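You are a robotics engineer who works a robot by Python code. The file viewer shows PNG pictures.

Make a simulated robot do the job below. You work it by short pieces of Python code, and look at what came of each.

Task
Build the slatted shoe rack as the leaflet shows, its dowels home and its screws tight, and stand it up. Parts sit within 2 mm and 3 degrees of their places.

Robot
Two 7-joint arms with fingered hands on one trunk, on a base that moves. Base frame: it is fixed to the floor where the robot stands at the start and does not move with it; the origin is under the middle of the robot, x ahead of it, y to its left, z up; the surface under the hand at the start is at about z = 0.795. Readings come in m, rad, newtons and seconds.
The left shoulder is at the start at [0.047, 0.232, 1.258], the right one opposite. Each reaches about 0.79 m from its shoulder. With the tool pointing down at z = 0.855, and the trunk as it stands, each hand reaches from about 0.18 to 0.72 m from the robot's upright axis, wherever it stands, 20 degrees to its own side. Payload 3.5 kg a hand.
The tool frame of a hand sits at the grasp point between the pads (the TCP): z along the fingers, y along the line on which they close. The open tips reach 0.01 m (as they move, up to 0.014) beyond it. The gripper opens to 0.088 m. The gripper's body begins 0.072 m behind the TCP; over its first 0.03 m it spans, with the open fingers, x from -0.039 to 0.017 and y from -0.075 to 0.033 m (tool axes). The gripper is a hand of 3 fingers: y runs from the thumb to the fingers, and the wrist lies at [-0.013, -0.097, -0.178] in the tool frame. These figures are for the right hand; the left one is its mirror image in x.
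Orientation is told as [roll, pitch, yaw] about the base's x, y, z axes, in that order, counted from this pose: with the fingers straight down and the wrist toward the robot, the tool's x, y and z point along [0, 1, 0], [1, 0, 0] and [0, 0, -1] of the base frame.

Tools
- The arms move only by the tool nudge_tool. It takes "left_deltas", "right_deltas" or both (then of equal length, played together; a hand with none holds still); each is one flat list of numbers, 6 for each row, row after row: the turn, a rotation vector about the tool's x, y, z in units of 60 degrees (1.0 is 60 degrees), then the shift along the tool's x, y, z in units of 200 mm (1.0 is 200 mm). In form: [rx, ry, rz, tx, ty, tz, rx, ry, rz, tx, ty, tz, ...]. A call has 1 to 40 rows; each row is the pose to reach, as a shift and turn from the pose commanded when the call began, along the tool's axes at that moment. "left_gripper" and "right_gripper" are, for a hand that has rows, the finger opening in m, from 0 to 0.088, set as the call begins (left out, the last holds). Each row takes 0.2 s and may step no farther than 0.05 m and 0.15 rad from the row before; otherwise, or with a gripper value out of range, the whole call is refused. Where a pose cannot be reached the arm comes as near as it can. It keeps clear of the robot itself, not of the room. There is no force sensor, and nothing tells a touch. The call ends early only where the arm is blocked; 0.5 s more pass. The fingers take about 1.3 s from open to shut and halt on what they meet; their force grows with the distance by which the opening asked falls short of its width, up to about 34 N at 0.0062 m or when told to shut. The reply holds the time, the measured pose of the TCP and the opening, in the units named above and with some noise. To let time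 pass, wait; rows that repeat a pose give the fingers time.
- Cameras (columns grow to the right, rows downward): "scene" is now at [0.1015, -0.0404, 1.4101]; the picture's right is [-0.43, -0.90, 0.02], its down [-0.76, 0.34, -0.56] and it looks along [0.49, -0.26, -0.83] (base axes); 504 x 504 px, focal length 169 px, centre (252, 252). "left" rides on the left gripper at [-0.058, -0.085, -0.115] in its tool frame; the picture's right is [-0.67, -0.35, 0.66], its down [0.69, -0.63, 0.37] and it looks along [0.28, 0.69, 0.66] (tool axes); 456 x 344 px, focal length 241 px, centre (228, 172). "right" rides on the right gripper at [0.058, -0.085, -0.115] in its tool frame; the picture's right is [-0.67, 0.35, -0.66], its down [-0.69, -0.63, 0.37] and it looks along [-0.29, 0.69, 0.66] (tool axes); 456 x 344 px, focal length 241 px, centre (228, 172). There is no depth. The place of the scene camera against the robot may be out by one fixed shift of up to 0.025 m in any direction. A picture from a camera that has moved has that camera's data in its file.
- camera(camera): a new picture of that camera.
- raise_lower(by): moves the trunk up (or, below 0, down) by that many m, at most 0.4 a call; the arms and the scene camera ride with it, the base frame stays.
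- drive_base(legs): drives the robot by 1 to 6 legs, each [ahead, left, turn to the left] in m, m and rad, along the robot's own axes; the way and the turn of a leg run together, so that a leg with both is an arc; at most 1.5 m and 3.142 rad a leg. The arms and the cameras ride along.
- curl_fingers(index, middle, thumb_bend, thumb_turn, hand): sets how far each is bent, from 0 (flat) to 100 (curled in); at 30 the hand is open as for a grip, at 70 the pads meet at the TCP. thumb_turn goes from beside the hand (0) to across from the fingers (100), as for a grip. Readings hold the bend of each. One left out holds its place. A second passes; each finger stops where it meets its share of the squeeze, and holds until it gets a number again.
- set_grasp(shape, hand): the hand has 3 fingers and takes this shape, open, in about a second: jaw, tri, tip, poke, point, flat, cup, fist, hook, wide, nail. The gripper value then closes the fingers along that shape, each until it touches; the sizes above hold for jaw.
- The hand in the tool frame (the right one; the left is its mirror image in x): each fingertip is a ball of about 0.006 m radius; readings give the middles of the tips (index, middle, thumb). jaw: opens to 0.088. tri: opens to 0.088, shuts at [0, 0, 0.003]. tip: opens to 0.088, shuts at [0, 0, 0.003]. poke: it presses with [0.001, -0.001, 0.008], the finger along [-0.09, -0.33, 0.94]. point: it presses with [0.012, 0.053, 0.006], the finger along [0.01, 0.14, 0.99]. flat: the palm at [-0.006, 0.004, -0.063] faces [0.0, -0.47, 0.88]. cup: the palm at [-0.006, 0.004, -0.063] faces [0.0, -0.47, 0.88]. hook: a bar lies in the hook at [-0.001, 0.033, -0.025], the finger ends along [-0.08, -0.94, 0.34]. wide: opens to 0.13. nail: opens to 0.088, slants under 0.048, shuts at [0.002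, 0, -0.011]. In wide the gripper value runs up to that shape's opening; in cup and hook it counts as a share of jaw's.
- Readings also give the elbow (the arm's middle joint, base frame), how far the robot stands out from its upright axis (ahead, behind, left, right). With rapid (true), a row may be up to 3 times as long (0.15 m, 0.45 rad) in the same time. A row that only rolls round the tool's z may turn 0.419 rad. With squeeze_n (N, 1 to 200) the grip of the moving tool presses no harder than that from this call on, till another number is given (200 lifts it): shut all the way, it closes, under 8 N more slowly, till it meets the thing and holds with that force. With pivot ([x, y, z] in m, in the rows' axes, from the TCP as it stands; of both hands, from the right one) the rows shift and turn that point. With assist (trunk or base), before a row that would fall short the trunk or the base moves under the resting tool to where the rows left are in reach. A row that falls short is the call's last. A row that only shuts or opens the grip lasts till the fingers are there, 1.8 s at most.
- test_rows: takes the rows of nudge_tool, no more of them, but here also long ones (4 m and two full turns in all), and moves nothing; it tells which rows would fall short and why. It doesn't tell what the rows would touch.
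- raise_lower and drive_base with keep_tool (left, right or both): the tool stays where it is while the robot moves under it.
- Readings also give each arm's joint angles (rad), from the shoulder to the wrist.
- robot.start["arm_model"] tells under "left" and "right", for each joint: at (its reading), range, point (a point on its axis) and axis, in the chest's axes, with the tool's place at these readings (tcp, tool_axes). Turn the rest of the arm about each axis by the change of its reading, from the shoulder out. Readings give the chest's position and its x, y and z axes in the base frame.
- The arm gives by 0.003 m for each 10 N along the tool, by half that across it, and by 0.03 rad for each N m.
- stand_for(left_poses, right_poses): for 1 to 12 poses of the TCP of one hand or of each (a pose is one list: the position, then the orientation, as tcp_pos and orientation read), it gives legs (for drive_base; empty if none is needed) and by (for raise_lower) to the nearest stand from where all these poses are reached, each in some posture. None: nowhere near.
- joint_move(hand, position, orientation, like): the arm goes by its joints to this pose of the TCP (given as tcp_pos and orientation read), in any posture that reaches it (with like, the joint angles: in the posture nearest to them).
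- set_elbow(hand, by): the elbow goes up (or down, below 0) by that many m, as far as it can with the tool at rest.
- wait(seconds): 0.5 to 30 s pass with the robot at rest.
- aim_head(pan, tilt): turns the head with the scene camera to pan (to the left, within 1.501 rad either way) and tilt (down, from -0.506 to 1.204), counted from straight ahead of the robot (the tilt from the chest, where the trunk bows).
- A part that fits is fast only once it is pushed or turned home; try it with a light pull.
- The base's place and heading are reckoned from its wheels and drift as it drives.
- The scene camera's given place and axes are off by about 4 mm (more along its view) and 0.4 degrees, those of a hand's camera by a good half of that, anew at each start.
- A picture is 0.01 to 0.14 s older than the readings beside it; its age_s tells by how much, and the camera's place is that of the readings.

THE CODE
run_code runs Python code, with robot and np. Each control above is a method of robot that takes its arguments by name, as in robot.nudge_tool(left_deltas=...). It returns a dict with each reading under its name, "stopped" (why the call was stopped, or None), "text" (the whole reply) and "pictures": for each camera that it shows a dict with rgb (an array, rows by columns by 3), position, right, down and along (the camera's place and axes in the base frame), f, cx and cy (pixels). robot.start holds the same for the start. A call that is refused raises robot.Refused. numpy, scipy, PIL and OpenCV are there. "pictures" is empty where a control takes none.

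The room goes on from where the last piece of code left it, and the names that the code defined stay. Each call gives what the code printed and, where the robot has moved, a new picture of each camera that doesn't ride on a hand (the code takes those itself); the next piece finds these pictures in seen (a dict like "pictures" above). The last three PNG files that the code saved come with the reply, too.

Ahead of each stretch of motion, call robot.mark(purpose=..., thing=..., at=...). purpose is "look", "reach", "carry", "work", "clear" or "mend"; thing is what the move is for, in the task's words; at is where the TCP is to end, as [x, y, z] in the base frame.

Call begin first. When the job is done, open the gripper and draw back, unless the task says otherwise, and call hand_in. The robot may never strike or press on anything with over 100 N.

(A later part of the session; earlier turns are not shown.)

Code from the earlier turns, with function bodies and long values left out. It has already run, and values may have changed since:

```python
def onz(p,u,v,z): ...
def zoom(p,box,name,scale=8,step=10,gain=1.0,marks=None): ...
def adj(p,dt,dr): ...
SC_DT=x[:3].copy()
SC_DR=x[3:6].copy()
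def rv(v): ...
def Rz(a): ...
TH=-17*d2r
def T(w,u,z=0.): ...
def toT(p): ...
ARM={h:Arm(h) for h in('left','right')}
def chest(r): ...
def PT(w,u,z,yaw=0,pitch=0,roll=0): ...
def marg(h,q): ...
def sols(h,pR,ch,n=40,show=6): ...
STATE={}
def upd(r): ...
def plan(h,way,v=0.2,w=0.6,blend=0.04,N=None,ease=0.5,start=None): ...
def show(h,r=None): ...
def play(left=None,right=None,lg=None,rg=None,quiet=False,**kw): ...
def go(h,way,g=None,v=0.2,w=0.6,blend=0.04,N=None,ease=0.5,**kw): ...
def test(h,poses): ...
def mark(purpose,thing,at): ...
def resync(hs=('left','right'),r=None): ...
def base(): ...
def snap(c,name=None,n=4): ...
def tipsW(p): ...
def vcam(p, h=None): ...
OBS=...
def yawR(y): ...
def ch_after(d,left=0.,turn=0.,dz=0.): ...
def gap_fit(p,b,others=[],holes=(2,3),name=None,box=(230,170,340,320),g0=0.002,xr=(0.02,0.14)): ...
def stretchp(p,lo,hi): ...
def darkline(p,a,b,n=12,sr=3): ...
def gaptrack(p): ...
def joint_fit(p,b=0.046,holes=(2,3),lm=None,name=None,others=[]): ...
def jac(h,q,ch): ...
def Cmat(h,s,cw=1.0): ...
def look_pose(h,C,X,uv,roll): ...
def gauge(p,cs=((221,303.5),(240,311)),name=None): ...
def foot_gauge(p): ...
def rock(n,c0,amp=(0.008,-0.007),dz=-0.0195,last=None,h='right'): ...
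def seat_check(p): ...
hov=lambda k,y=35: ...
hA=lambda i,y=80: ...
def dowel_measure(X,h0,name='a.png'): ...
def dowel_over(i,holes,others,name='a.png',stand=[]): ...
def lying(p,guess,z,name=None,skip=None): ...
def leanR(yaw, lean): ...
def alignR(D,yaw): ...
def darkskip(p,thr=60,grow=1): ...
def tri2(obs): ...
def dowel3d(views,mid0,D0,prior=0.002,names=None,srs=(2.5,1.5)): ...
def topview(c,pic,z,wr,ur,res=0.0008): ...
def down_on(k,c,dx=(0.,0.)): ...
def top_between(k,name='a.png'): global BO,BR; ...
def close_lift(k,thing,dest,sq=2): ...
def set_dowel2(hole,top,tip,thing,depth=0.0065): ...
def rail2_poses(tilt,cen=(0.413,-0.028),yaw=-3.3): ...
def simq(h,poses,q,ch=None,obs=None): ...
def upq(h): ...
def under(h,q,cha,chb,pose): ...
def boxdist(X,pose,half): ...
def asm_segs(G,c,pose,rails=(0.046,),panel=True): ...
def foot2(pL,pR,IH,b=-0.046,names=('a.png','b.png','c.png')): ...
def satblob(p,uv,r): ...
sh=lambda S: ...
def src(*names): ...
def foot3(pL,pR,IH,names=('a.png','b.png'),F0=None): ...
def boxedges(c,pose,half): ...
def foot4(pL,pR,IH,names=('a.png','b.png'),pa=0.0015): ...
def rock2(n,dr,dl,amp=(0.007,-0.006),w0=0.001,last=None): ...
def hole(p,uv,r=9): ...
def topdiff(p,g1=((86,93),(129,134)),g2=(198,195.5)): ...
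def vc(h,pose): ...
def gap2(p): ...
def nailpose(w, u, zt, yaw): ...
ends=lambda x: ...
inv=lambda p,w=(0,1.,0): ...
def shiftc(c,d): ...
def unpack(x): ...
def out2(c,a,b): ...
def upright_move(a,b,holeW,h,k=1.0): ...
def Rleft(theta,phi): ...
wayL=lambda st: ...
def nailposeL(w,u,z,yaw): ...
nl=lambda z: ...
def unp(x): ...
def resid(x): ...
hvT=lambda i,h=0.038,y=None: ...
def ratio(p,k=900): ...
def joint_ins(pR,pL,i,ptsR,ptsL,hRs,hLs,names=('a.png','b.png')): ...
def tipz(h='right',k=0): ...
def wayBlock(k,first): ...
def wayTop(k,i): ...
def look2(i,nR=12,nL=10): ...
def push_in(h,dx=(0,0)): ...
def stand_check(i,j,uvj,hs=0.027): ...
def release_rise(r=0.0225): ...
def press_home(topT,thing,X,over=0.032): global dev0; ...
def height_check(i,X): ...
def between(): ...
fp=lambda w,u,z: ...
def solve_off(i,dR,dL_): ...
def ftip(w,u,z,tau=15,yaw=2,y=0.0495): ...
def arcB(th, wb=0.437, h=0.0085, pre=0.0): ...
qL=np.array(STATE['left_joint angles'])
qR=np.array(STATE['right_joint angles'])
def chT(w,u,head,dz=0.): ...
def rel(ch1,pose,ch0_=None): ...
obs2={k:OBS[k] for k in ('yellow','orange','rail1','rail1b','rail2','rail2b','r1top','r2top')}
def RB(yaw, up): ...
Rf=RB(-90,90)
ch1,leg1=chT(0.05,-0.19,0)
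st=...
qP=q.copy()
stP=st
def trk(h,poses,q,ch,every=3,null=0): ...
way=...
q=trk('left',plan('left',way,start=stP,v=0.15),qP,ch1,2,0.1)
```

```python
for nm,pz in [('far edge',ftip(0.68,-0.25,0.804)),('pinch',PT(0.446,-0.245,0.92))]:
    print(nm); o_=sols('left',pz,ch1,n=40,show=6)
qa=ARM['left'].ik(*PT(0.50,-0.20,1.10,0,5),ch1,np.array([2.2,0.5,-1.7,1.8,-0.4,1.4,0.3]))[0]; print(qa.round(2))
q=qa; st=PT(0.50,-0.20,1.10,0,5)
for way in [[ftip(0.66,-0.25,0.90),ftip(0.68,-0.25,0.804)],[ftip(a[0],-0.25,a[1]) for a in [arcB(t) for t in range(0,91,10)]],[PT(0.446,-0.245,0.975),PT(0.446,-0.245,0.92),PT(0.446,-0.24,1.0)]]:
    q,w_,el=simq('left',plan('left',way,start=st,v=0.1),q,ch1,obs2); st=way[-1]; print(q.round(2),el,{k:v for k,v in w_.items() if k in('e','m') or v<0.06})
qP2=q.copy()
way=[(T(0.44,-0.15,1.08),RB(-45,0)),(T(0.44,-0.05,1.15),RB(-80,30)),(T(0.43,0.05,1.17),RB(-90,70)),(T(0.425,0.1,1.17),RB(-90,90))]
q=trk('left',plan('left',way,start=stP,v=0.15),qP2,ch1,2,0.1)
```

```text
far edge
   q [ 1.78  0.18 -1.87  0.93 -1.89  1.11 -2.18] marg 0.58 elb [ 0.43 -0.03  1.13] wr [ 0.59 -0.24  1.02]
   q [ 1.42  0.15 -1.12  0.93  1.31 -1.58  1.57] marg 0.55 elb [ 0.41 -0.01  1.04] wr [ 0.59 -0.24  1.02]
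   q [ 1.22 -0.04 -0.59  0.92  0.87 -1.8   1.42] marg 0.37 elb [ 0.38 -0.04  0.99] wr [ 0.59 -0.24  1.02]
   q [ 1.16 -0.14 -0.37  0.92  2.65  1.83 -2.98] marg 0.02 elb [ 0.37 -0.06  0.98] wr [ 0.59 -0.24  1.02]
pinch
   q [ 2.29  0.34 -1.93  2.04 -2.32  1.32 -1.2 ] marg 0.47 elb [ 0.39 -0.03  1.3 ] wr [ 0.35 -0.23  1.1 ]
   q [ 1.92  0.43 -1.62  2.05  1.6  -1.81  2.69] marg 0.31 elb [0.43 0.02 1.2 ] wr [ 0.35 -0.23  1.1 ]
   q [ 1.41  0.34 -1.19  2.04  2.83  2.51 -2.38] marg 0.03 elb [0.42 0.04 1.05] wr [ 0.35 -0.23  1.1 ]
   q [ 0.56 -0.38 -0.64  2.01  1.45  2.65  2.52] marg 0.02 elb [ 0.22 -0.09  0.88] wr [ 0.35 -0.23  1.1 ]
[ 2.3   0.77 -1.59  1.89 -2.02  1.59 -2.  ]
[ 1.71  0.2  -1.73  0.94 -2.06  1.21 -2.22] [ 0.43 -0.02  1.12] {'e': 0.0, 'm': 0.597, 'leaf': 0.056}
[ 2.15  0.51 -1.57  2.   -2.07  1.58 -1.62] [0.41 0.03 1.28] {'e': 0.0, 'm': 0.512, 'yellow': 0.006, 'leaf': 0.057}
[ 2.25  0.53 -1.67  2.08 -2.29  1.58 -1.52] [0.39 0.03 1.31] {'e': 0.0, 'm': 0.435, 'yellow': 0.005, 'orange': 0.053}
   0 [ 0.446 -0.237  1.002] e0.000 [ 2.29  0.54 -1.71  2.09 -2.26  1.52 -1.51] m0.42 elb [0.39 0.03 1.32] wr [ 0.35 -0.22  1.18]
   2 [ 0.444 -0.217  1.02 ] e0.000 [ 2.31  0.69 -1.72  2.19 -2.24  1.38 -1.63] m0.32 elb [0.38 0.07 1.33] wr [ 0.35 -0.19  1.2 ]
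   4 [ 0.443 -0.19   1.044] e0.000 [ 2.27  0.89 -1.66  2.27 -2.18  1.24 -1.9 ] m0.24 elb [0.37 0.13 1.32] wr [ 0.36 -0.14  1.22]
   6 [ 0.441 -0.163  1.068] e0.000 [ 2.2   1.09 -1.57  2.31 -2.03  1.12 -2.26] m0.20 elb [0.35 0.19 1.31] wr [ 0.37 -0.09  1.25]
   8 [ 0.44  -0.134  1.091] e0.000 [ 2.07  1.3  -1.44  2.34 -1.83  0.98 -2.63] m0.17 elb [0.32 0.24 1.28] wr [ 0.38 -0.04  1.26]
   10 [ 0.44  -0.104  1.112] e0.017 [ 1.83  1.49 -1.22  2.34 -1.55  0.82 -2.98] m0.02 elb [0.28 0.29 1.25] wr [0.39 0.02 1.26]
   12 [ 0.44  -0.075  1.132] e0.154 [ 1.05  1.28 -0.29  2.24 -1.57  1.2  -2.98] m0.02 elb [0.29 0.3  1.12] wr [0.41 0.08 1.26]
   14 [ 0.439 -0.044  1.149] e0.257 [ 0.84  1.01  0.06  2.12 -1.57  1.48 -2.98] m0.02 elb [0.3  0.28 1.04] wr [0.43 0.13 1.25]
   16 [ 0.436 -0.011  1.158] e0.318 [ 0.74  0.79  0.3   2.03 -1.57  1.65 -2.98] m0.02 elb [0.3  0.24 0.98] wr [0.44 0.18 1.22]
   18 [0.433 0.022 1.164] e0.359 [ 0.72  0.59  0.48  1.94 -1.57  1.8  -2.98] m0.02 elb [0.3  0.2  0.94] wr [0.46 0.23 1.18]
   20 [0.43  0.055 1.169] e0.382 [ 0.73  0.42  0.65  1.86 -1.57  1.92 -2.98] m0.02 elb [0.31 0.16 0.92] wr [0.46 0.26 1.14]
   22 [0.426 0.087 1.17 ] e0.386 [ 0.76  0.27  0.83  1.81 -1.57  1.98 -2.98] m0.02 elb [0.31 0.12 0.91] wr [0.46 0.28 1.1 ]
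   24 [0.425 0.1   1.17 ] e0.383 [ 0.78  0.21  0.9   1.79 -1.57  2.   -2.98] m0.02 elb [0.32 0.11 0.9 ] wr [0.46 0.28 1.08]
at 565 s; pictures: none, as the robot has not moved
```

```python
am=robot.start['arm_model']['left']; print(am)
def Bcorn(p,Rm,depth=0.045):
    return np.array([p+Rm@np.array([x,y,z]) for x in(-0.095,0.095) for y in (0,) for z in(-depth,0.17-depth)])
def jpath(h,qa,qb,ch,n=10):
    for t in np.linspace(0,1,n+1):
        q=qa+(qb-qa)*t; p_,Rm,P_,_=ARM[h].fk(q,ch); C=toT(Bcorn(p_,Rm))
        print('  %.1f'%t,toT(p_).round(3),'z',toT(Rm[:,2]).round(2),'x',toT(Rm[:,0]).round(2),'elb',toT(P_[3]).round(2),'B',C.min(0).round(2),C.max(0).round(2))
qa=trk('left',plan('left',[(T(0.42,-0.12,1.03),RB(-45,0))],start=stP,v=0.15),qP,ch1,20,0.1)
o_=sols('left',(T(0.40,0.03,1.17),RB(-90,90)),ch1,n=40)
qb=[q for q in o_ if q[5]>0][0]
jpath('left',qa,qb,ch1)
```

```text
{'at': [1.93435, 0.55676, -1.50378, 1.7647, 1.73835, -1.65597, 2.18428], 'range': [[-1.15192, 2.96706], [-0.40143, 2.56563], [-2.56563, 2.56563], [0.03491, 2.51327], [-2.86234, 2.86234], [-2.86234, 2.86234], [-3.00197, 3.00197]], 'point': [[0.0375, 0.1747, 0.0009], [0.056, 0.2341, 0.0266], [0.1376, 0.2469, 0.0632], [0.3342, 0.2488, 0.1446], [0.3642, 0.1581, 0.1359], [0.371, -0.0317, 0.0944], [0.4067, -0.0318, 0.0526]], 'axis': [[0.0005, -0.9557, -0.2942], [-0.3574, -0.275, 0.8926], [-0.9032, -0.1414, -0.4052], [0.3725, 0.2107, -0.9038], [-0.0352, 0.9764, 0.2132], [-0.8632, 0.4986, -0.0797], [-0.6488, 0.0014, 0.7609]], 'slides': [False, False, False, False, False, False, False], 'tcp': [0.4784, -0.0447, -0.0772], 'tool_axes': [[0.0001, 1.0, -0.0018], [0.9982, 0.0, 0.0602], [0.0602, -0.0018, -0.9982]]}
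   0 [ 0.445 -0.236  1.001] e0.000 [ 2.31  0.54 -1.73  2.1   1.76 -1.49  2.52] m0.41 elb [0.38 0.03 1.32] wr [ 0.35 -0.22  1.18]
   8 [ 0.42 -0.12  1.03] e0.000 [ 1.72  1.21 -1.2   2.46  1.69 -1.3   1.35] m0.05 elb [0.35 0.24 1.22] wr [ 0.36 -0.04  1.21]
   q [ 0.18  1.13  0.07  2.1  -0.08  1.15  1.18] marg 0.41 elb [0.16 0.32 1.  ] wr [0.41 0.21 1.07]
   q [ 0.28  0.69  0.3   2.11 -0.65  1.18  1.75] marg 0.40 elb [0.18 0.24 0.9 ] wr [0.41 0.21 1.07]
   q [ 0.34  1.64 -0.4   2.11 -1.95 -1.48 -1.74] marg 0.40 elb [0.17 0.35 1.14] wr [0.41 0.21 1.07]
   q [ 0.69  1.76 -0.84  2.13  0.37  1.61  0.39] marg 0.38 elb [0.18 0.34 1.18] wr [0.41 0.21 1.07]
   q [ 0.87  1.78 -1.05  2.14 -1.78 -1.65 -1.8 ] marg 0.37 elb [0.19 0.34 1.19] wr [0.41 0.21 1.07]
   q [-0.75  2.22  0.4   2.04 -1.37 -2.05 -1.78] marg 0.35 elb [0.22 0.3  1.26] wr [0.41 0.21 1.07]
  0.0 [ 0.42 -0.12  1.03] z [ 0. -0. -1.] x [ 0.71  0.71 -0.  ] elb [0.35 0.24 1.22] B [ 0.35 -0.19  0.91] [ 0.49 -0.05  1.07]
  0.1 [ 0.433 -0.158  1.052] z [-0.   -0.28 -0.96] x [ 0.71  0.67 -0.2 ] elb [0.35 0.25 1.19] B [ 0.36 -0.26  0.91] [ 0.5  -0.08  1.11]
  0.2 [ 0.447 -0.181  1.084] z [ 0.01 -0.53 -0.85] x [ 0.73  0.58 -0.36] elb [0.34 0.26 1.16] B [ 0.38 -0.3   0.94] [ 0.52 -0.1   1.16]
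  0.3 [ 0.461 -0.187  1.121] z [ 0.03 -0.73 -0.68] x [ 0.76  0.46 -0.46] elb [0.33 0.27 1.13] B [ 0.39 -0.32  0.99] [ 0.54 -0.11  1.2 ]
  0.4 [ 0.472 -0.176  1.156] z [ 0.06 -0.87 -0.5 ] x [ 0.8   0.34 -0.5 ] elb [0.32 0.28 1.1 ] B [ 0.39 -0.32  1.05] [ 0.56 -0.1   1.23]
  0.5 [ 0.478 -0.151  1.185] z [ 0.08 -0.95 -0.32] x [ 0.85  0.23 -0.47] elb [0.3  0.29 1.07] B [ 0.39 -0.29  1.1 ] [ 0.57 -0.09  1.24]
  0.6 [ 0.477 -0.117  1.204] z [ 0.09 -0.98 -0.16] x [ 0.9   0.15 -0.41] elb [0.28 0.3  1.05] B [ 0.39 -0.25  1.15] [ 0.57 -0.06  1.25]
  0.7 [ 0.467 -0.079  1.212] z [ 0.09 -1.   -0.04] x [ 0.95  0.1  -0.31] elb [0.25 0.31 1.03] B [ 0.37 -0.21  1.18] [ 0.57 -0.02  1.24]
  0.8 [ 0.45  -0.04   1.207] z [ 0.07 -1.    0.02] x [ 0.98  0.06 -0.19] elb [0.22 0.31 1.02] B [ 0.35 -0.17  1.19] [0.55 0.01 1.23]
  0.9 [ 0.427 -0.004  1.193] z [ 0.04 -1.    0.03] x [ 1.    0.03 -0.09] elb [0.19 0.32 1.01] B [ 0.33 -0.13  1.18] [0.53 0.04 1.21]
  1.0 [0.4  0.03 1.17] z [-0. -1. -0.] x [ 1.  0. -0.] elb [0.16 0.32 1.  ] B [ 0.3  -0.1   1.17] [0.5  0.08 1.17]
at 565 s; pictures: none, as the robot has not moved
```

```python
for way in [[(T(0.46,-0.22,1.10),RB(0,20)),(T(0.52,-0.15,1.22),RB(0,60)),(T(0.52,-0.08,1.27),RB(-25,90)),(T(0.46,-0.02,1.28),RB(-60,90)),(T(0.42,0.03,1.28),RB(-90,90))],
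            [(T(0.46,-0.22,1.10),RB(10,20)),(T(0.54,-0.1,1.22),RB(20,60)),(T(0.56,0.0,1.27),RB(10,90)),(T(0.5,0.0,1.28),RB(-45,90)),(T(0.42,0.03,1.28),RB(-90,90))]]:
    q=trk('left',plan('left',way,start=stP,v=0.15),qP,ch1,3,0.05); print()
```

```text
0 [ 0.447 -0.239  1.006] e0.000 [ 2.36  0.52 -1.76  2.09  1.78 -1.46  2.54] m0.43 elb [0.37 0.02 1.33] wr [ 0.35 -0.23  1.18]
   3 [ 0.457 -0.224  1.077] e0.000 [ 2.46  0.61 -1.7   2.19  1.77 -1.68  2.67] m0.33 elb [0.35 0.04 1.36] wr [ 0.32 -0.21  1.22]
   6 [ 0.484 -0.193  1.147] e0.000 [ 2.51  0.72 -1.7   2.31  1.63 -1.94  2.82] m0.18 elb [0.34 0.07 1.38] wr [ 0.3  -0.18  1.23]
   9 [ 0.512 -0.157  1.206] e0.000 [ 2.39  0.86 -1.68  2.4   1.4  -2.25  2.9 ] m0.10 elb [0.35 0.11 1.35] wr [ 0.31 -0.14  1.23]
   12 [ 0.52  -0.12   1.242] e0.019 [ 1.95  1.12 -1.42  2.49  0.67 -2.08  2.52] m0.02 elb [0.36 0.21 1.26] wr [ 0.34 -0.07  1.2 ]
   15 [ 0.516 -0.082  1.266] e0.025 [ 1.55  1.4  -1.18  2.49 -0.1  -1.44  2.38] m0.02 elb [0.31 0.29 1.2 ] wr [0.37 0.01 1.18]
   18 [ 0.486 -0.046  1.276] e0.000 [ 1.13  1.69 -0.82  2.48 -0.75 -0.92  2.91] m0.04 elb [0.22 0.33 1.19] wr [0.37 0.09 1.18]
   21 [ 0.454 -0.012  1.28 ] e0.273 [ 0.31  1.71  0.04  2.29 -1.57 -0.78  2.98] m0.02 elb [0.17 0.35 1.17] wr [0.38 0.16 1.19]
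   24 [0.427 0.021 1.28 ] e0.493 [-0.58  1.84  0.83  2.08 -1.72 -1.31  2.98] m0.02 elb [0.14 0.34 1.22] wr [0.4  0.21 1.21]
   26 [0.42 0.03 1.28] e0.537 [-0.84  1.85  1.06  2.03 -1.71 -1.46  2.98] m0.02 elb [0.13 0.34 1.22] wr [0.4  0.23 1.21]

   0 [ 0.447 -0.239  1.006] e0.000 [ 2.37  0.52 -1.77  2.08  1.79 -1.46  2.55] m0.43 elb [0.37 0.01 1.33] wr [ 0.35 -0.23  1.18]
   3 [ 0.458 -0.223  1.079] e0.000 [ 2.54  0.54 -1.75  2.12  1.89 -1.7   2.76] m0.24 elb [0.34 0.01 1.38] wr [ 0.32 -0.23  1.22]
   6 [ 0.49  -0.175  1.145] e0.000 [ 2.69  0.6  -1.87  2.2   1.86 -1.92  2.94] m0.07 elb [0.3  0.02 1.41] wr [ 0.31 -0.21  1.24]
   9 [ 0.528 -0.118  1.202] e0.026 [ 2.95  0.53 -2.25  2.25  1.66 -1.81  2.98] m0.02 elb [ 0.24 -0.    1.44] wr [ 0.33 -0.17  1.23]
   12 [ 0.549 -0.053  1.243] e0.013 [ 1.97  1.03 -1.46  2.4   1.31 -2.84  2.98] m0.02 elb [0.38 0.19 1.26] wr [ 0.36 -0.09  1.2 ]
   15 [ 0.552 -0.002  1.27 ] e0.000 [ 1.81  1.38 -1.5   2.48  0.23 -2.04  2.48] m0.03 elb [0.31 0.27 1.24] wr [ 0.37 -0.    1.18]
   18 [0.531 0.    1.275] e0.015 [ 1.56  1.65 -1.27  2.49 -0.22 -1.4   2.53] m0.02 elb [0.24 0.32 1.22] wr [0.37 0.07 1.18]
   21 [0.508 0.    1.279] e0.006 [ 1.24  1.82 -0.98  2.44 -0.75 -0.99  2.98] m0.02 elb [0.19 0.33 1.22] wr [0.37 0.12 1.18]
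   24 [0.477 0.008 1.28 ] e0.000 [ 0.52  0.85  0.29  2.27 -1.24  0.38  2.57] m0.24 elb [0.25 0.27 0.96] wr [0.39 0.17 1.18]
   27 [0.441 0.022 1.28 ] e0.000 [ 0.56  0.78  0.36  2.13 -0.81  0.78  2.19] m0.38 elb [0.26 0.25 0.95] wr [0.42 0.2  1.18]
   30 [0.42 0.03 1.28] e0.000 [ 0.57  0.84  0.32  2.06 -0.58  0.94  2.03] m0.46 elb [0.26 0.27 0.96] wr [0.43 0.21 1.18]
at 565 s; pictures: none, as the robot has not moved
```

```python
resync()
wayR=[PT(0.36,0.13,1.16,55),PT(0.45,-0.10,1.17,35),PT(0.50,-0.36,1.12,25)]
wayL_=[PT(0.40,0.28,1.18,-15),PT(0.45,0.22,1.20,10,5)]
PR=plan('right',wayR,v=0.22); PL=plan('left',wayL_,N=len(PR))
q1=trk('right',PR,qR,chest(STATE),3); q2=trk('left',PL,qL,chest(STATE),4)
print(simq('right',PR,qR)[1],simq('left',PL,qL)[1])
for h,w_ in(('right',wayR),('left',wayL_)): print(toT(rel(ch1,w_[-1])[0]))
print(leg1)
test('right',PR); test('left',PL)
```

```text
0 [0.358 0.158 1.14 ] e0.000 [ 2.4   0.78 -1.43  2.07  2.   -1.21  1.52] m0.44 elb [ 0.42 -0.2   1.36] wr [0.32 0.07 1.32]
   3 [0.39  0.055 1.163] e0.000 [ 2.47  1.13 -1.47  2.28  2.15 -1.33  1.59] m0.23 elb [ 0.4  -0.3   1.37] wr [ 0.33 -0.03  1.34]
   6 [ 0.438 -0.07   1.169] e0.000 [ 2.45  1.59 -1.51  2.4   2.27 -1.48  1.45] m0.11 elb [ 0.36 -0.42  1.31] wr [ 0.37 -0.14  1.35]
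   9 [ 0.469 -0.198  1.151] e0.000 [ 2.39  2.06 -1.56  2.42  2.32 -1.59  1.12] m0.09 elb [ 0.27 -0.5   1.23] wr [ 0.39 -0.26  1.33]
   12 [ 0.493 -0.325  1.127] e0.000 [ 2.36  2.39 -1.67  2.25  2.31 -1.67  0.72] m0.18 elb [ 0.2  -0.52  1.17] wr [ 0.41 -0.38  1.3 ]
   14 [ 0.5  -0.36  1.12] e0.000 [ 2.36  2.44 -1.7   2.18  2.3  -1.69  0.62] m0.13 elb [ 0.19 -0.52  1.16] wr [ 0.42 -0.41  1.3 ]
   0 [0.392 0.284 1.138] e0.000 [ 2.08  1.67 -1.4   2.23  2.26 -1.25  0.71] m0.28 elb [0.08 0.5  1.27] wr [0.31 0.33 1.32]
   4 [0.401 0.277 1.172] e0.000 [ 2.19  1.6  -1.4   2.16  2.28 -1.39  0.95] m0.35 elb [0.1  0.49 1.29] wr [0.31 0.32 1.35]
   8 [0.426 0.248 1.191] e0.000 [ 2.31  1.4  -1.47  2.07  2.26 -1.55  1.34] m0.45 elb [0.14 0.47 1.32] wr [0.34 0.26 1.37]
   12 [0.447 0.223 1.199] e0.000 [ 2.4   1.24 -1.55  1.96  2.29 -1.64  1.59] m0.56 elb [0.17 0.43 1.34] wr [0.36 0.22 1.38]
   14 [0.45 0.22 1.2 ] e0.000 [ 2.41  1.21 -1.56  1.94  2.3  -1.66  1.62] m0.55 elb [0.18 0.43 1.35] wr [0.37 0.22 1.39]
{'e': 0.0, 'm': 0.083, 'yellow': 0.15, 'orange': 0.117, 'rail1': 0.029, 'tray': 0.333, 'rail1b': 0.043, 'r1top': 0.035, 'rail2': 0.089, 'rail2b': 0.118, 'r2top': 0.083, 'leaf': 0.207, 'body': 0.079} {'e': 0.0, 'm': 0.283, 'yellow': 0.518, 'orange': 0.565, 'rail1': 0.086, 'tray': 0.263, 'rail1b': 0.081, 'r1top': 0.084, 'rail2': 0.094, 'rail2b': 0.1, 'r2top': 0.081, 'leaf': 0.244, 'body': 0.176}
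[ 0.37666551 -0.64258359  1.11999862]
[ 0.49732818 -0.07305211  1.19999748]
(np.float64(-0.054517043662849624), np.float64(-0.15922584133532647), np.float64(-0.29470597283903605))
every row is in reach
right fingertips at the last pose, as now bent (base frame): [[0.385, -0.482, 1.116], [0.387, -0.498, 1.117], [0.36, -0.494, 1.118]]
every row is in reach
left fingertips at the last pose, as now bent (base frame): [[0.512, 0.074, 1.208], [0.495, 0.084, 1.24], [0.477, 0.077, 1.213]]
at 565 s; pictures: scene
```

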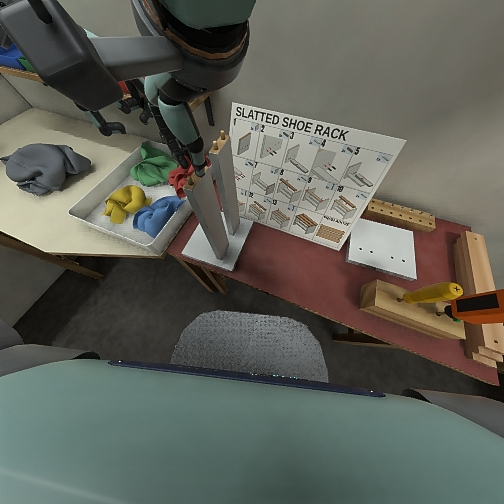

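```python
wayR=[PT(0.36,0.13,1.16,55),PT(0.46,-0.08,1.17,35),PT(0.50,-0.28,1.13,28)]
PR=plan('right',wayR,v=0.22); PL=plan('left',wayL_,N=len(PR))
mark('clear','dowels in the rails',wayR[-1][0])
r=play(left=PL,right=PR)
mark('reach','second side panel',ftip(0.68,-0.25,0.804)[0])
upd(robot.set_grasp(shape='tri',hand='left'))
a,l,t_=leg1; d=Rz(-t_/2)@np.array([a,l,0])
r=upd(robot.drive_base(legs=[[float(d[0]),float(d[1]),float(t_)]])); print(r['stopped']); resync(); base()
r=upd(robot.aim_head(pan=-0.1,tilt=0.8)); show('left'); show('right')
```

```text
left t=569.3 T [0.4494 0.2187 1.2006] rpy [0.2 5.  9.9] dev mm [-0.6 -1.3  0.6] deg [ 0.22  0.08 -0.12] grip 0.0236 elb [0.17 0.43 1.35] q [ 2.42  1.23 -1.57  1.95  2.31 -1.65  1.61] 
right t=569.3 T [ 0.5    -0.2806  1.1309] rpy [ 0.1 -0.3 27.9] dev mm [-0.  -0.6  0.9] deg [ 0.24 -0.2  -0.11] grip 0.0135 elb [ 0.23 -0.52  1.19] q [ 2.32  2.26 -1.63  2.31  2.27 -1.58  0.83] 
None
base T [ 0.0513 -0.1918] head -0.07 chest [ 0.0719 -0.1933  1.1355] [ 0.943 -0.292 -0.158] out [0.512, 0.265, 0.464, 0.598] trunk [-0.212, 0.243]
left t=573.5 T [ 0.4974 -0.0753  1.1997] rpy [ 0.1  5.  -7.2] dev mm [-0.9 -0.1 -0.9] deg [0. 0. 0.] grip 0.0881 elb [0.3  0.21 1.35] q [ 2.42  1.23 -1.57  1.95  2.31 -1.65  1.61] 
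right t=573.5 T [ 0.4002 -0.5676  1.1298] rpy [ 0.2 -0.2 10.8] dev mm [-0.7 -0.4 -1. ] deg [0. 0. 0.] grip 0.0135 elb [ 0.07 -0.71  1.2 ] q [ 2.32  2.26 -1.63  2.31  2.27 -1.58  0.83]
at 574 s; pictures: scene
```

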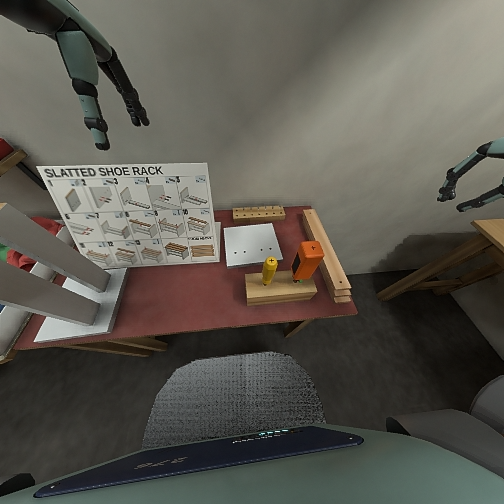

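```python
S=snap('scene','S6',6); Sa=adj(S,SC_DT,SC_DR)
zoom(S,(210,195,360,315),'a.png',7,10,1.1)
wayA=[PT(0.53,-0.18,1.09,0,8),ftip(0.655,-0.25,0.90)]
P=plan('left',wayA,v=0.22)
print(simq('left',P,np.array(STATE['left_joint angles']),obs=obs2))
r=play(left=P)
L=snap('left','L29'); zoom(L,(0,0,456,344),'b.png',3,50,1.1)
```

```text
(array([ 1.92385067,  0.35741974, -1.72741324,  1.22980405,  1.89627213,
       -1.32299348,  1.73706188]), {'e': 0.0, 'm': 0.555, 'yellow': 0.134, 'orange': 0.122, 'rail1': 0.123, 'rail1b': 0.133, 'rail2': 0.149, 'rail2b': 0.157, 'r1top': 0.125, 'r2top': 0.142, 'leaf': 0.055, 'body': 0.222}, array([0.43, 0.  , 1.2 ]))
left t=576.3 T [ 0.6054 -0.2505  0.915 ] rpy [ 0.2 15.1  2.2] dev mm [-2.6  1.1 -0.7] deg [0.22 0.08 0.16] grip 0.0881 elb [0.43 0.   1.2 ] q [ 1.92  0.37 -1.72  1.26  1.89 -1.33  1.76]
at 576 s; pictures: scene, a.png, b.png
```

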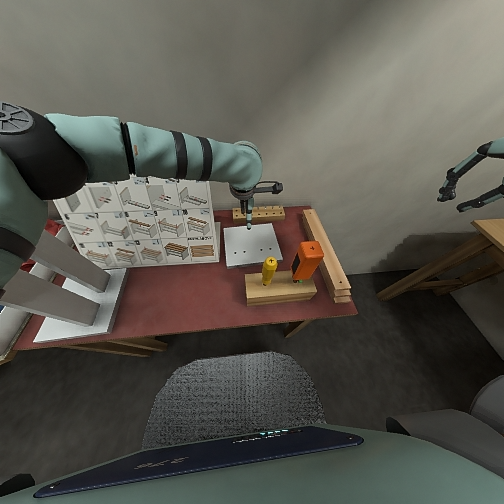

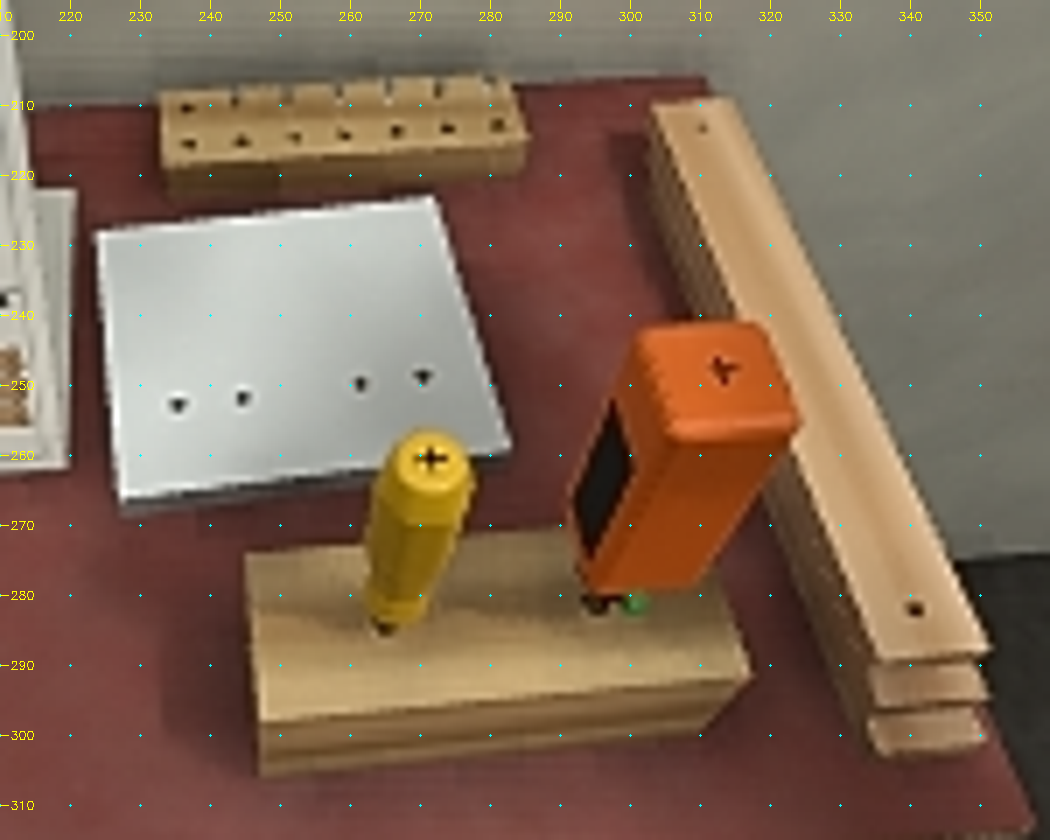

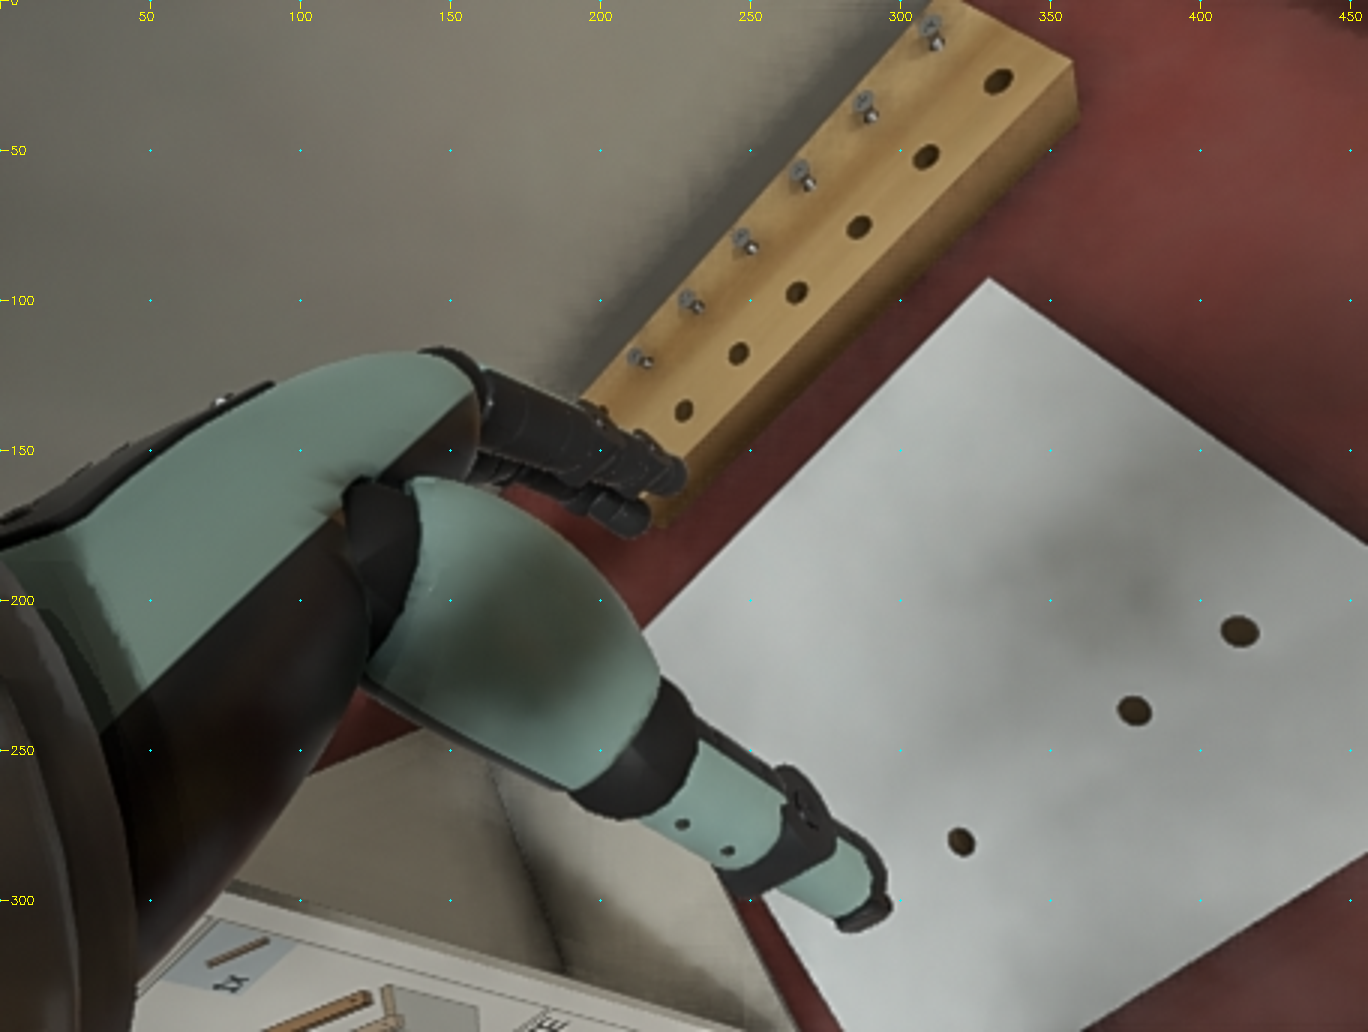

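```python
c=vcam(L)
hs=[hole(L,uv,9) for uv in [(413,210.5),(378,237),(320.5,280.5)]]
for z in (0.8135,):
    H=np.array([toT(onz(c,*h_,z)) for h_ in hs]); print(H.round(4),np.linalg.norm(np.diff(H,axis=0),axis=1))
    print('corner fr',toT(onz(c,329.7,92.5,z)).round(4),'edge',toT(onz(c,215,209,z)).round(4))
print('dblock top corner',toT(onz(c,357.3,20.3,0.8238)).round(4),'foot',toT(onz(c,359,41,0.7955)).round(4),toT(onz(c,224,175,0.7955)).round(4))
for nm,uv,z in [('blk far-left',(245,273.8),0.858),('blk near-left',(246.8,297.8),0.858),('blk near-right',(317.2,291.5),0.858),('blk far',(290,270.8),0.858),('foot nl',(247.2,305.8),0.7955),('ytop',(271.5,260.3),0.99),('yhole',(265,284.8),0.858),('otop',(313.3,247.8),1.016),('ohole',(295.3,281.8),0.858),
   ('B nl',(227,266),0.8135),('B nr',(283,259),0.8135),('B fr',(272,223),0.8135),('B fl',(223.7,228),0.8135)]: print(nm,toT(onz(Sa,*uv,z)).round(3))
for uv in [(235.5,252.7),(244.7,251.8),(261.5,249.8),(270.4,248.7)]:
    h_=hole(S,uv,4); print('hole',h_.round(1),toT(onz(Sa,*h_,0.8135)).round(4))
print(STATE['left_fingertips'])
```

```text
[[ 0.5544 -0.3292  0.8135]
 [ 0.5525 -0.2972  0.8135]
 [ 0.5489 -0.2371  0.8135]] [0.03199476 0.06026073]
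corner fr [ 0.6775 -0.3552  0.8135] edge [ 0.6681 -0.182   0.8135]
dblock top corner [ 0.7077 -0.4144  0.8238] foot [ 0.7076 -0.4129  0.7955] [ 0.704  -0.2077  0.7955]
blk far-left [ 0.44  -0.23   0.858]
blk near-left [ 0.368 -0.229  0.858]
blk near-right [ 0.367 -0.423  0.858]
blk far [ 0.437 -0.363  0.858]
foot nl [ 0.366 -0.229  0.796]
ytop [ 0.398 -0.285  0.99 ]
yhole [ 0.4   -0.283  0.858]
otop [ 0.404 -0.372  1.016]
ohole [ 0.401 -0.37   0.858]
B nl [ 0.498 -0.174  0.814]
B nr [ 0.507 -0.365  0.814]
B fr [ 0.679 -0.356  0.813]
B fl [ 0.668 -0.165  0.814]
hole [235.4 252.9] [ 0.5473 -0.2044  0.8135]
hole [247.3 254.2] [ 0.5381 -0.2453  0.8135]
hole [262.7 250.6] [ 0.5487 -0.3004  0.8135]
hole [270.7 250.4] [ 0.5468 -0.3285  0.8135]
[[-0.0071, 0.0493, 0.0019], [0.0071, 0.0499, 0.0026], [-0.0001, -0.0493, 0.0015]]
at 576 s; pictures: none, as the robot has not moved
```

```python
uP=-0.253
mark('reach','second side panel',ftip(0.683,uP,0.804)[0])
r=go('left',[ftip(0.683,uP,0.845),ftip(0.683,uP,0.8045)],v=0.1,blend=0.02,squeeze_n=6)
L=snap('left','L30'); c=vcam(L); print(toT(tipsW(L)).round(4))
zoom(L,(150,60,400,344),'b.png',4,50,1.2)
```

```text
left t=578.4 T [ 0.6359 -0.2543  0.8187] rpy [ 0.2 15.1  2.4] dev mm [-0.1  0.4 -1.5] deg [0.16 0.13 0.34] grip 0.0881 elb [ 0.43 -0.02  1.12] q [ 1.72  0.2  -1.74  0.95  1.75 -1.21  1.6 ] 
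[[ 0.6833 -0.2594  0.804 ]
 [ 0.6831 -0.2452  0.8032]
 [ 0.588  -0.2564  0.8301]]
at 578 s; pictures: scene, b.png
```

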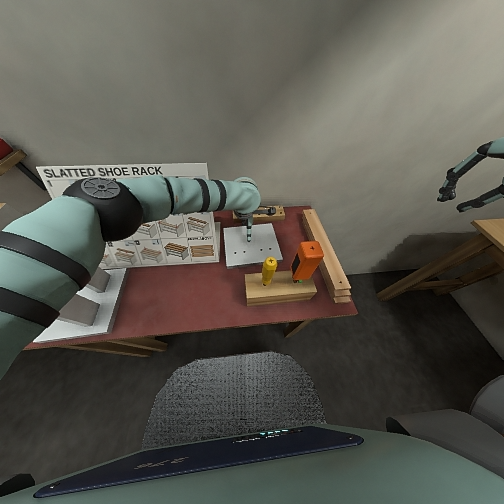

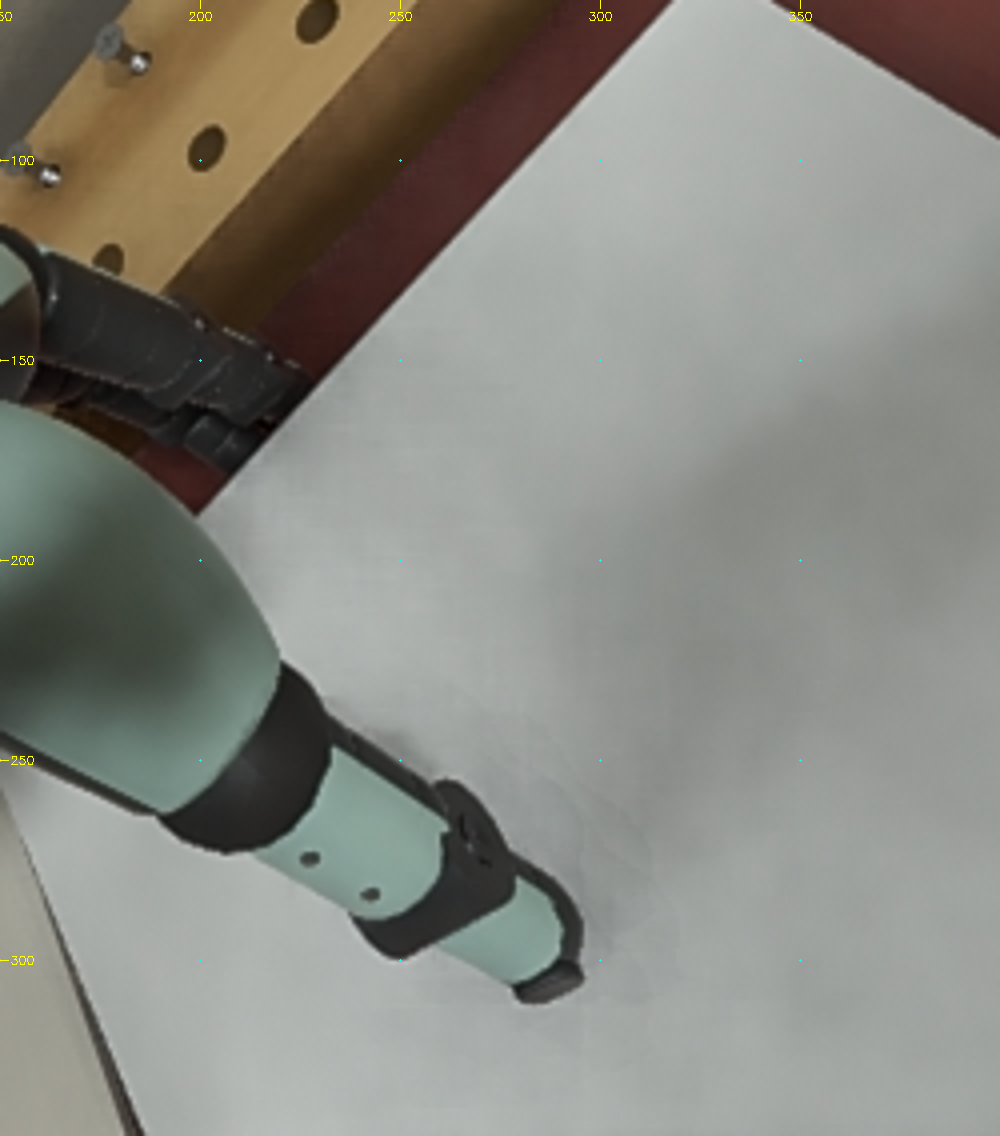

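```python
mark('work','second side panel',ftip(0.617,uP,0.8045)[0])
r=go('left',[ftip(0.617,uP,0.8045,yaw=0.5)],v=0.06)
L=snap('left','L31'); c=vcam(L); print(toT(tipsW(L)).round(4),STATE['left_fingertips'])
zoom(L,(0,0,456,344),'b.png',3,50,1.1)
S=snap('scene','S7',6); Sa=adj(S,SC_DT,SC_DR)
zoom(S,(210,195,360,315),'a.png',7,10,1.1)
```

```text
left t=580.4 T [ 0.5702 -0.2521  0.8184] rpy [ 0.3 15.   0.8] dev mm [ 0.3  1.3 -1.8] deg [0.28 0.01 0.21] grip 0.0882 elb [ 0.43 -0.    1.15] q [ 1.81  0.31 -1.83  1.35  1.67 -1.19  1.91] 
[[ 0.6174 -0.2585  0.8038]
 [ 0.6177 -0.2443  0.803 ]
 [ 0.5222 -0.2528  0.8297]] [[-0.0071, 0.0493, 0.0019], [0.0071, 0.0499, 0.0026], [-0.0001, -0.0493, 0.0015]]
at 580 s; pictures: scene, b.png, a.png
```

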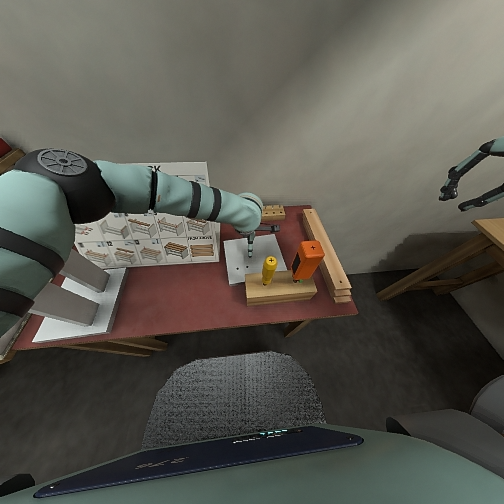

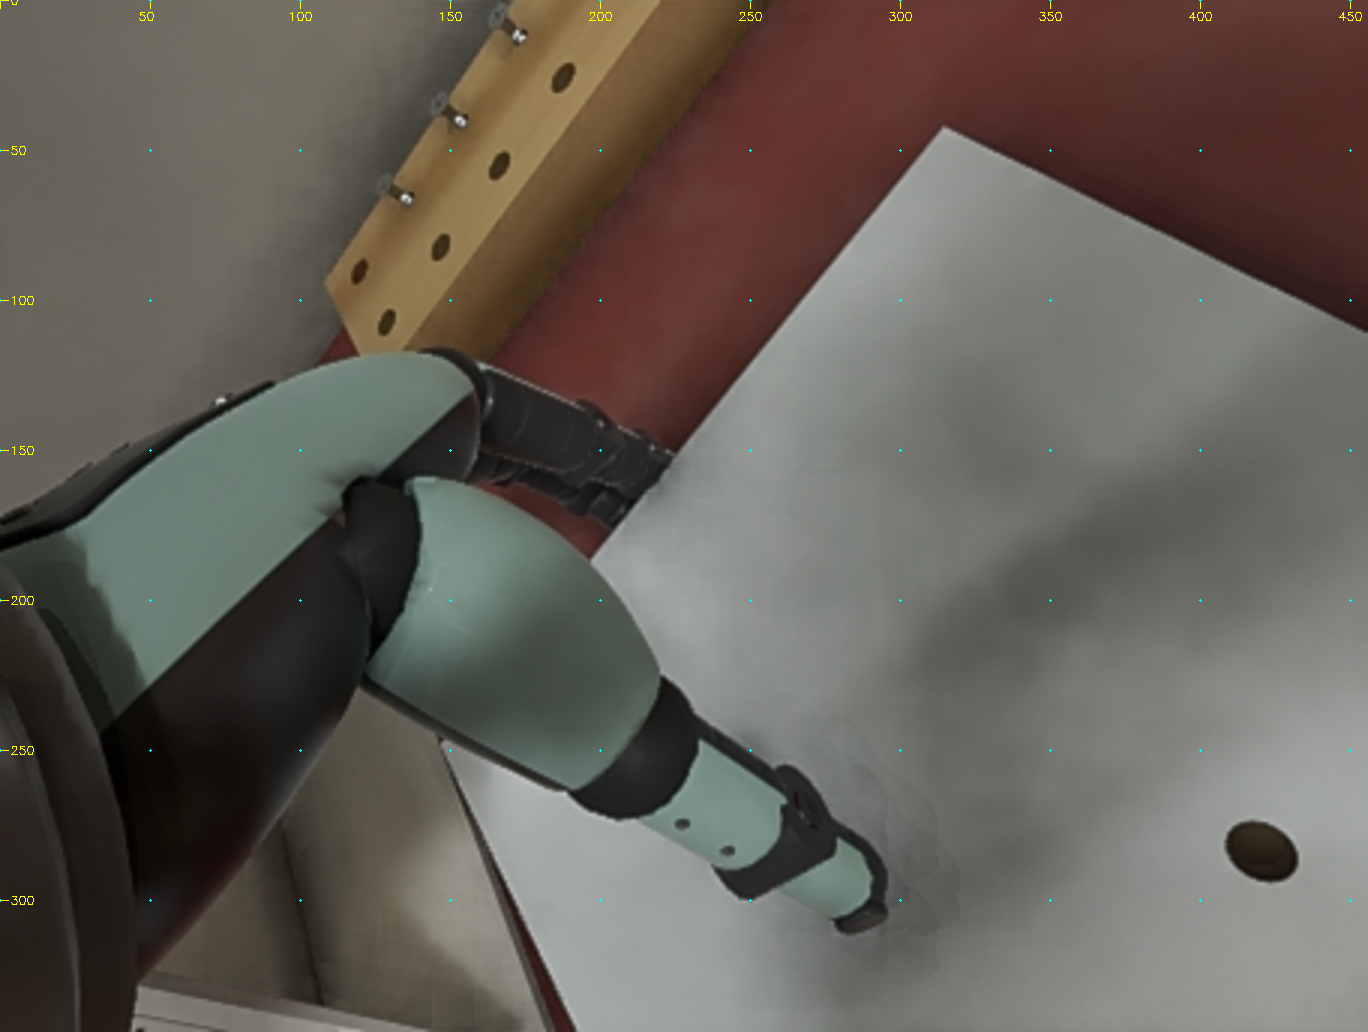

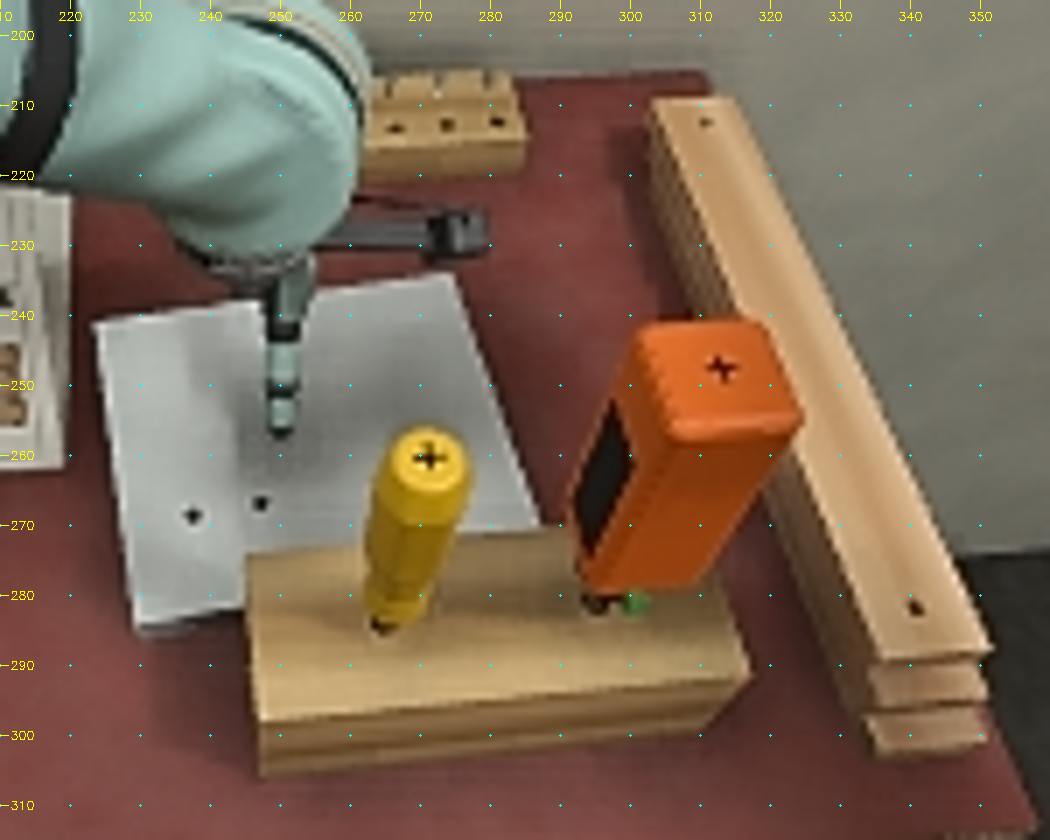

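```python
def Bflat(L,cor,edg):
    c=vcam(L); a=toT(onz(c,*cor,0.8135)); b=toT(onz(c,*edg,0.8135)); yaw=np.degrees(np.arctan2(-(b-a)[0],(b-a)[1]))
    print('corner',a.round(4),'edge',b.round(4),'yaw %.2f'%yaw)
    e=np.array([np.cos(np.radians(yaw)),np.sin(np.radians(yaw))]); s=np.array([-e[1],e[0]])
    for nm,X in [('fl',a[:2]+0.19*s),('nr',a[:2]-0.17*e),('nl',a[:2]-0.17*e+0.19*s),('near at blk corner',a[:2]-0.17*e+0.135*s)]: print(nm,X.round(4))
Bflat(L,(314.7,42),(197.5,186))
for nm,uv,z in [('B nl',(229.5,284),0.8135),('B near',(245,282),0.8135),('B fr',(274.3,234),0.8135),('B fl',(223.3,241),0.8135),('blk fl',(245,273.8),0.858)]: print(nm,toT(onz(Sa,*uv,z)).round(4))
```

```text
corner [ 0.621  -0.3546  0.8135] edge [ 0.6096 -0.2338  0.8135] yaw 5.39
fl [ 0.6032 -0.1654]
nr [ 0.4518 -0.3705]
nl [ 0.4339 -0.1814]
near at blk corner [ 0.4391 -0.2361]
B nl [ 0.4323 -0.1817  0.8135]
B near [ 0.4343 -0.2294  0.8135]
B fr [ 0.6189 -0.355   0.8135]
B fl [ 0.6023 -0.1644  0.8135]
blk fl [ 0.4394 -0.2305  0.858 ]
at 580 s; pictures: none, as the robot has not moved
```

```python
mark('work','second side panel',ftip(0.446,-0.268,0.972,30)[0])
r=upd(robot.curl_fingers(index=42,middle=42,hand='left')); print(r['stopped'],r['left_bend'],r['left_fingertips']); show('left')
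L=snap('left','L32'); print(toT(tipsW(L)).round(4))
zoom(L,(0,0,456,344),'b.png',3,50,1.1)
S=snap('scene','S8',4); zoom(S,(210,195,360,315),'a.png',7,10,1.1)
```

```text
None [30.0, 33.0, 30.0, 97.0] [[-0.0046, 0.0491, 0.0024], [0.0104, 0.0457, 0.0036], [-0.0001, -0.0493, 0.0015]]
left t=581.5 T [ 0.5711 -0.2512  0.8202] rpy [ 0.2 15.1  0.7] dev mm [ 1.1  2.2 -0. ] deg [0.22 0.13 0.11] grip 0.084 elb [ 0.43 -0.    1.15] q [ 1.81  0.31 -1.83  1.35  1.67 -1.19  1.9 ] 
[[ 0.6179 -0.2552  0.8051]
 [ 0.6142 -0.2403  0.8048]
 [ 0.5231 -0.2519  0.8316]]
at 582 s; pictures: scene, b.png, a.png
```

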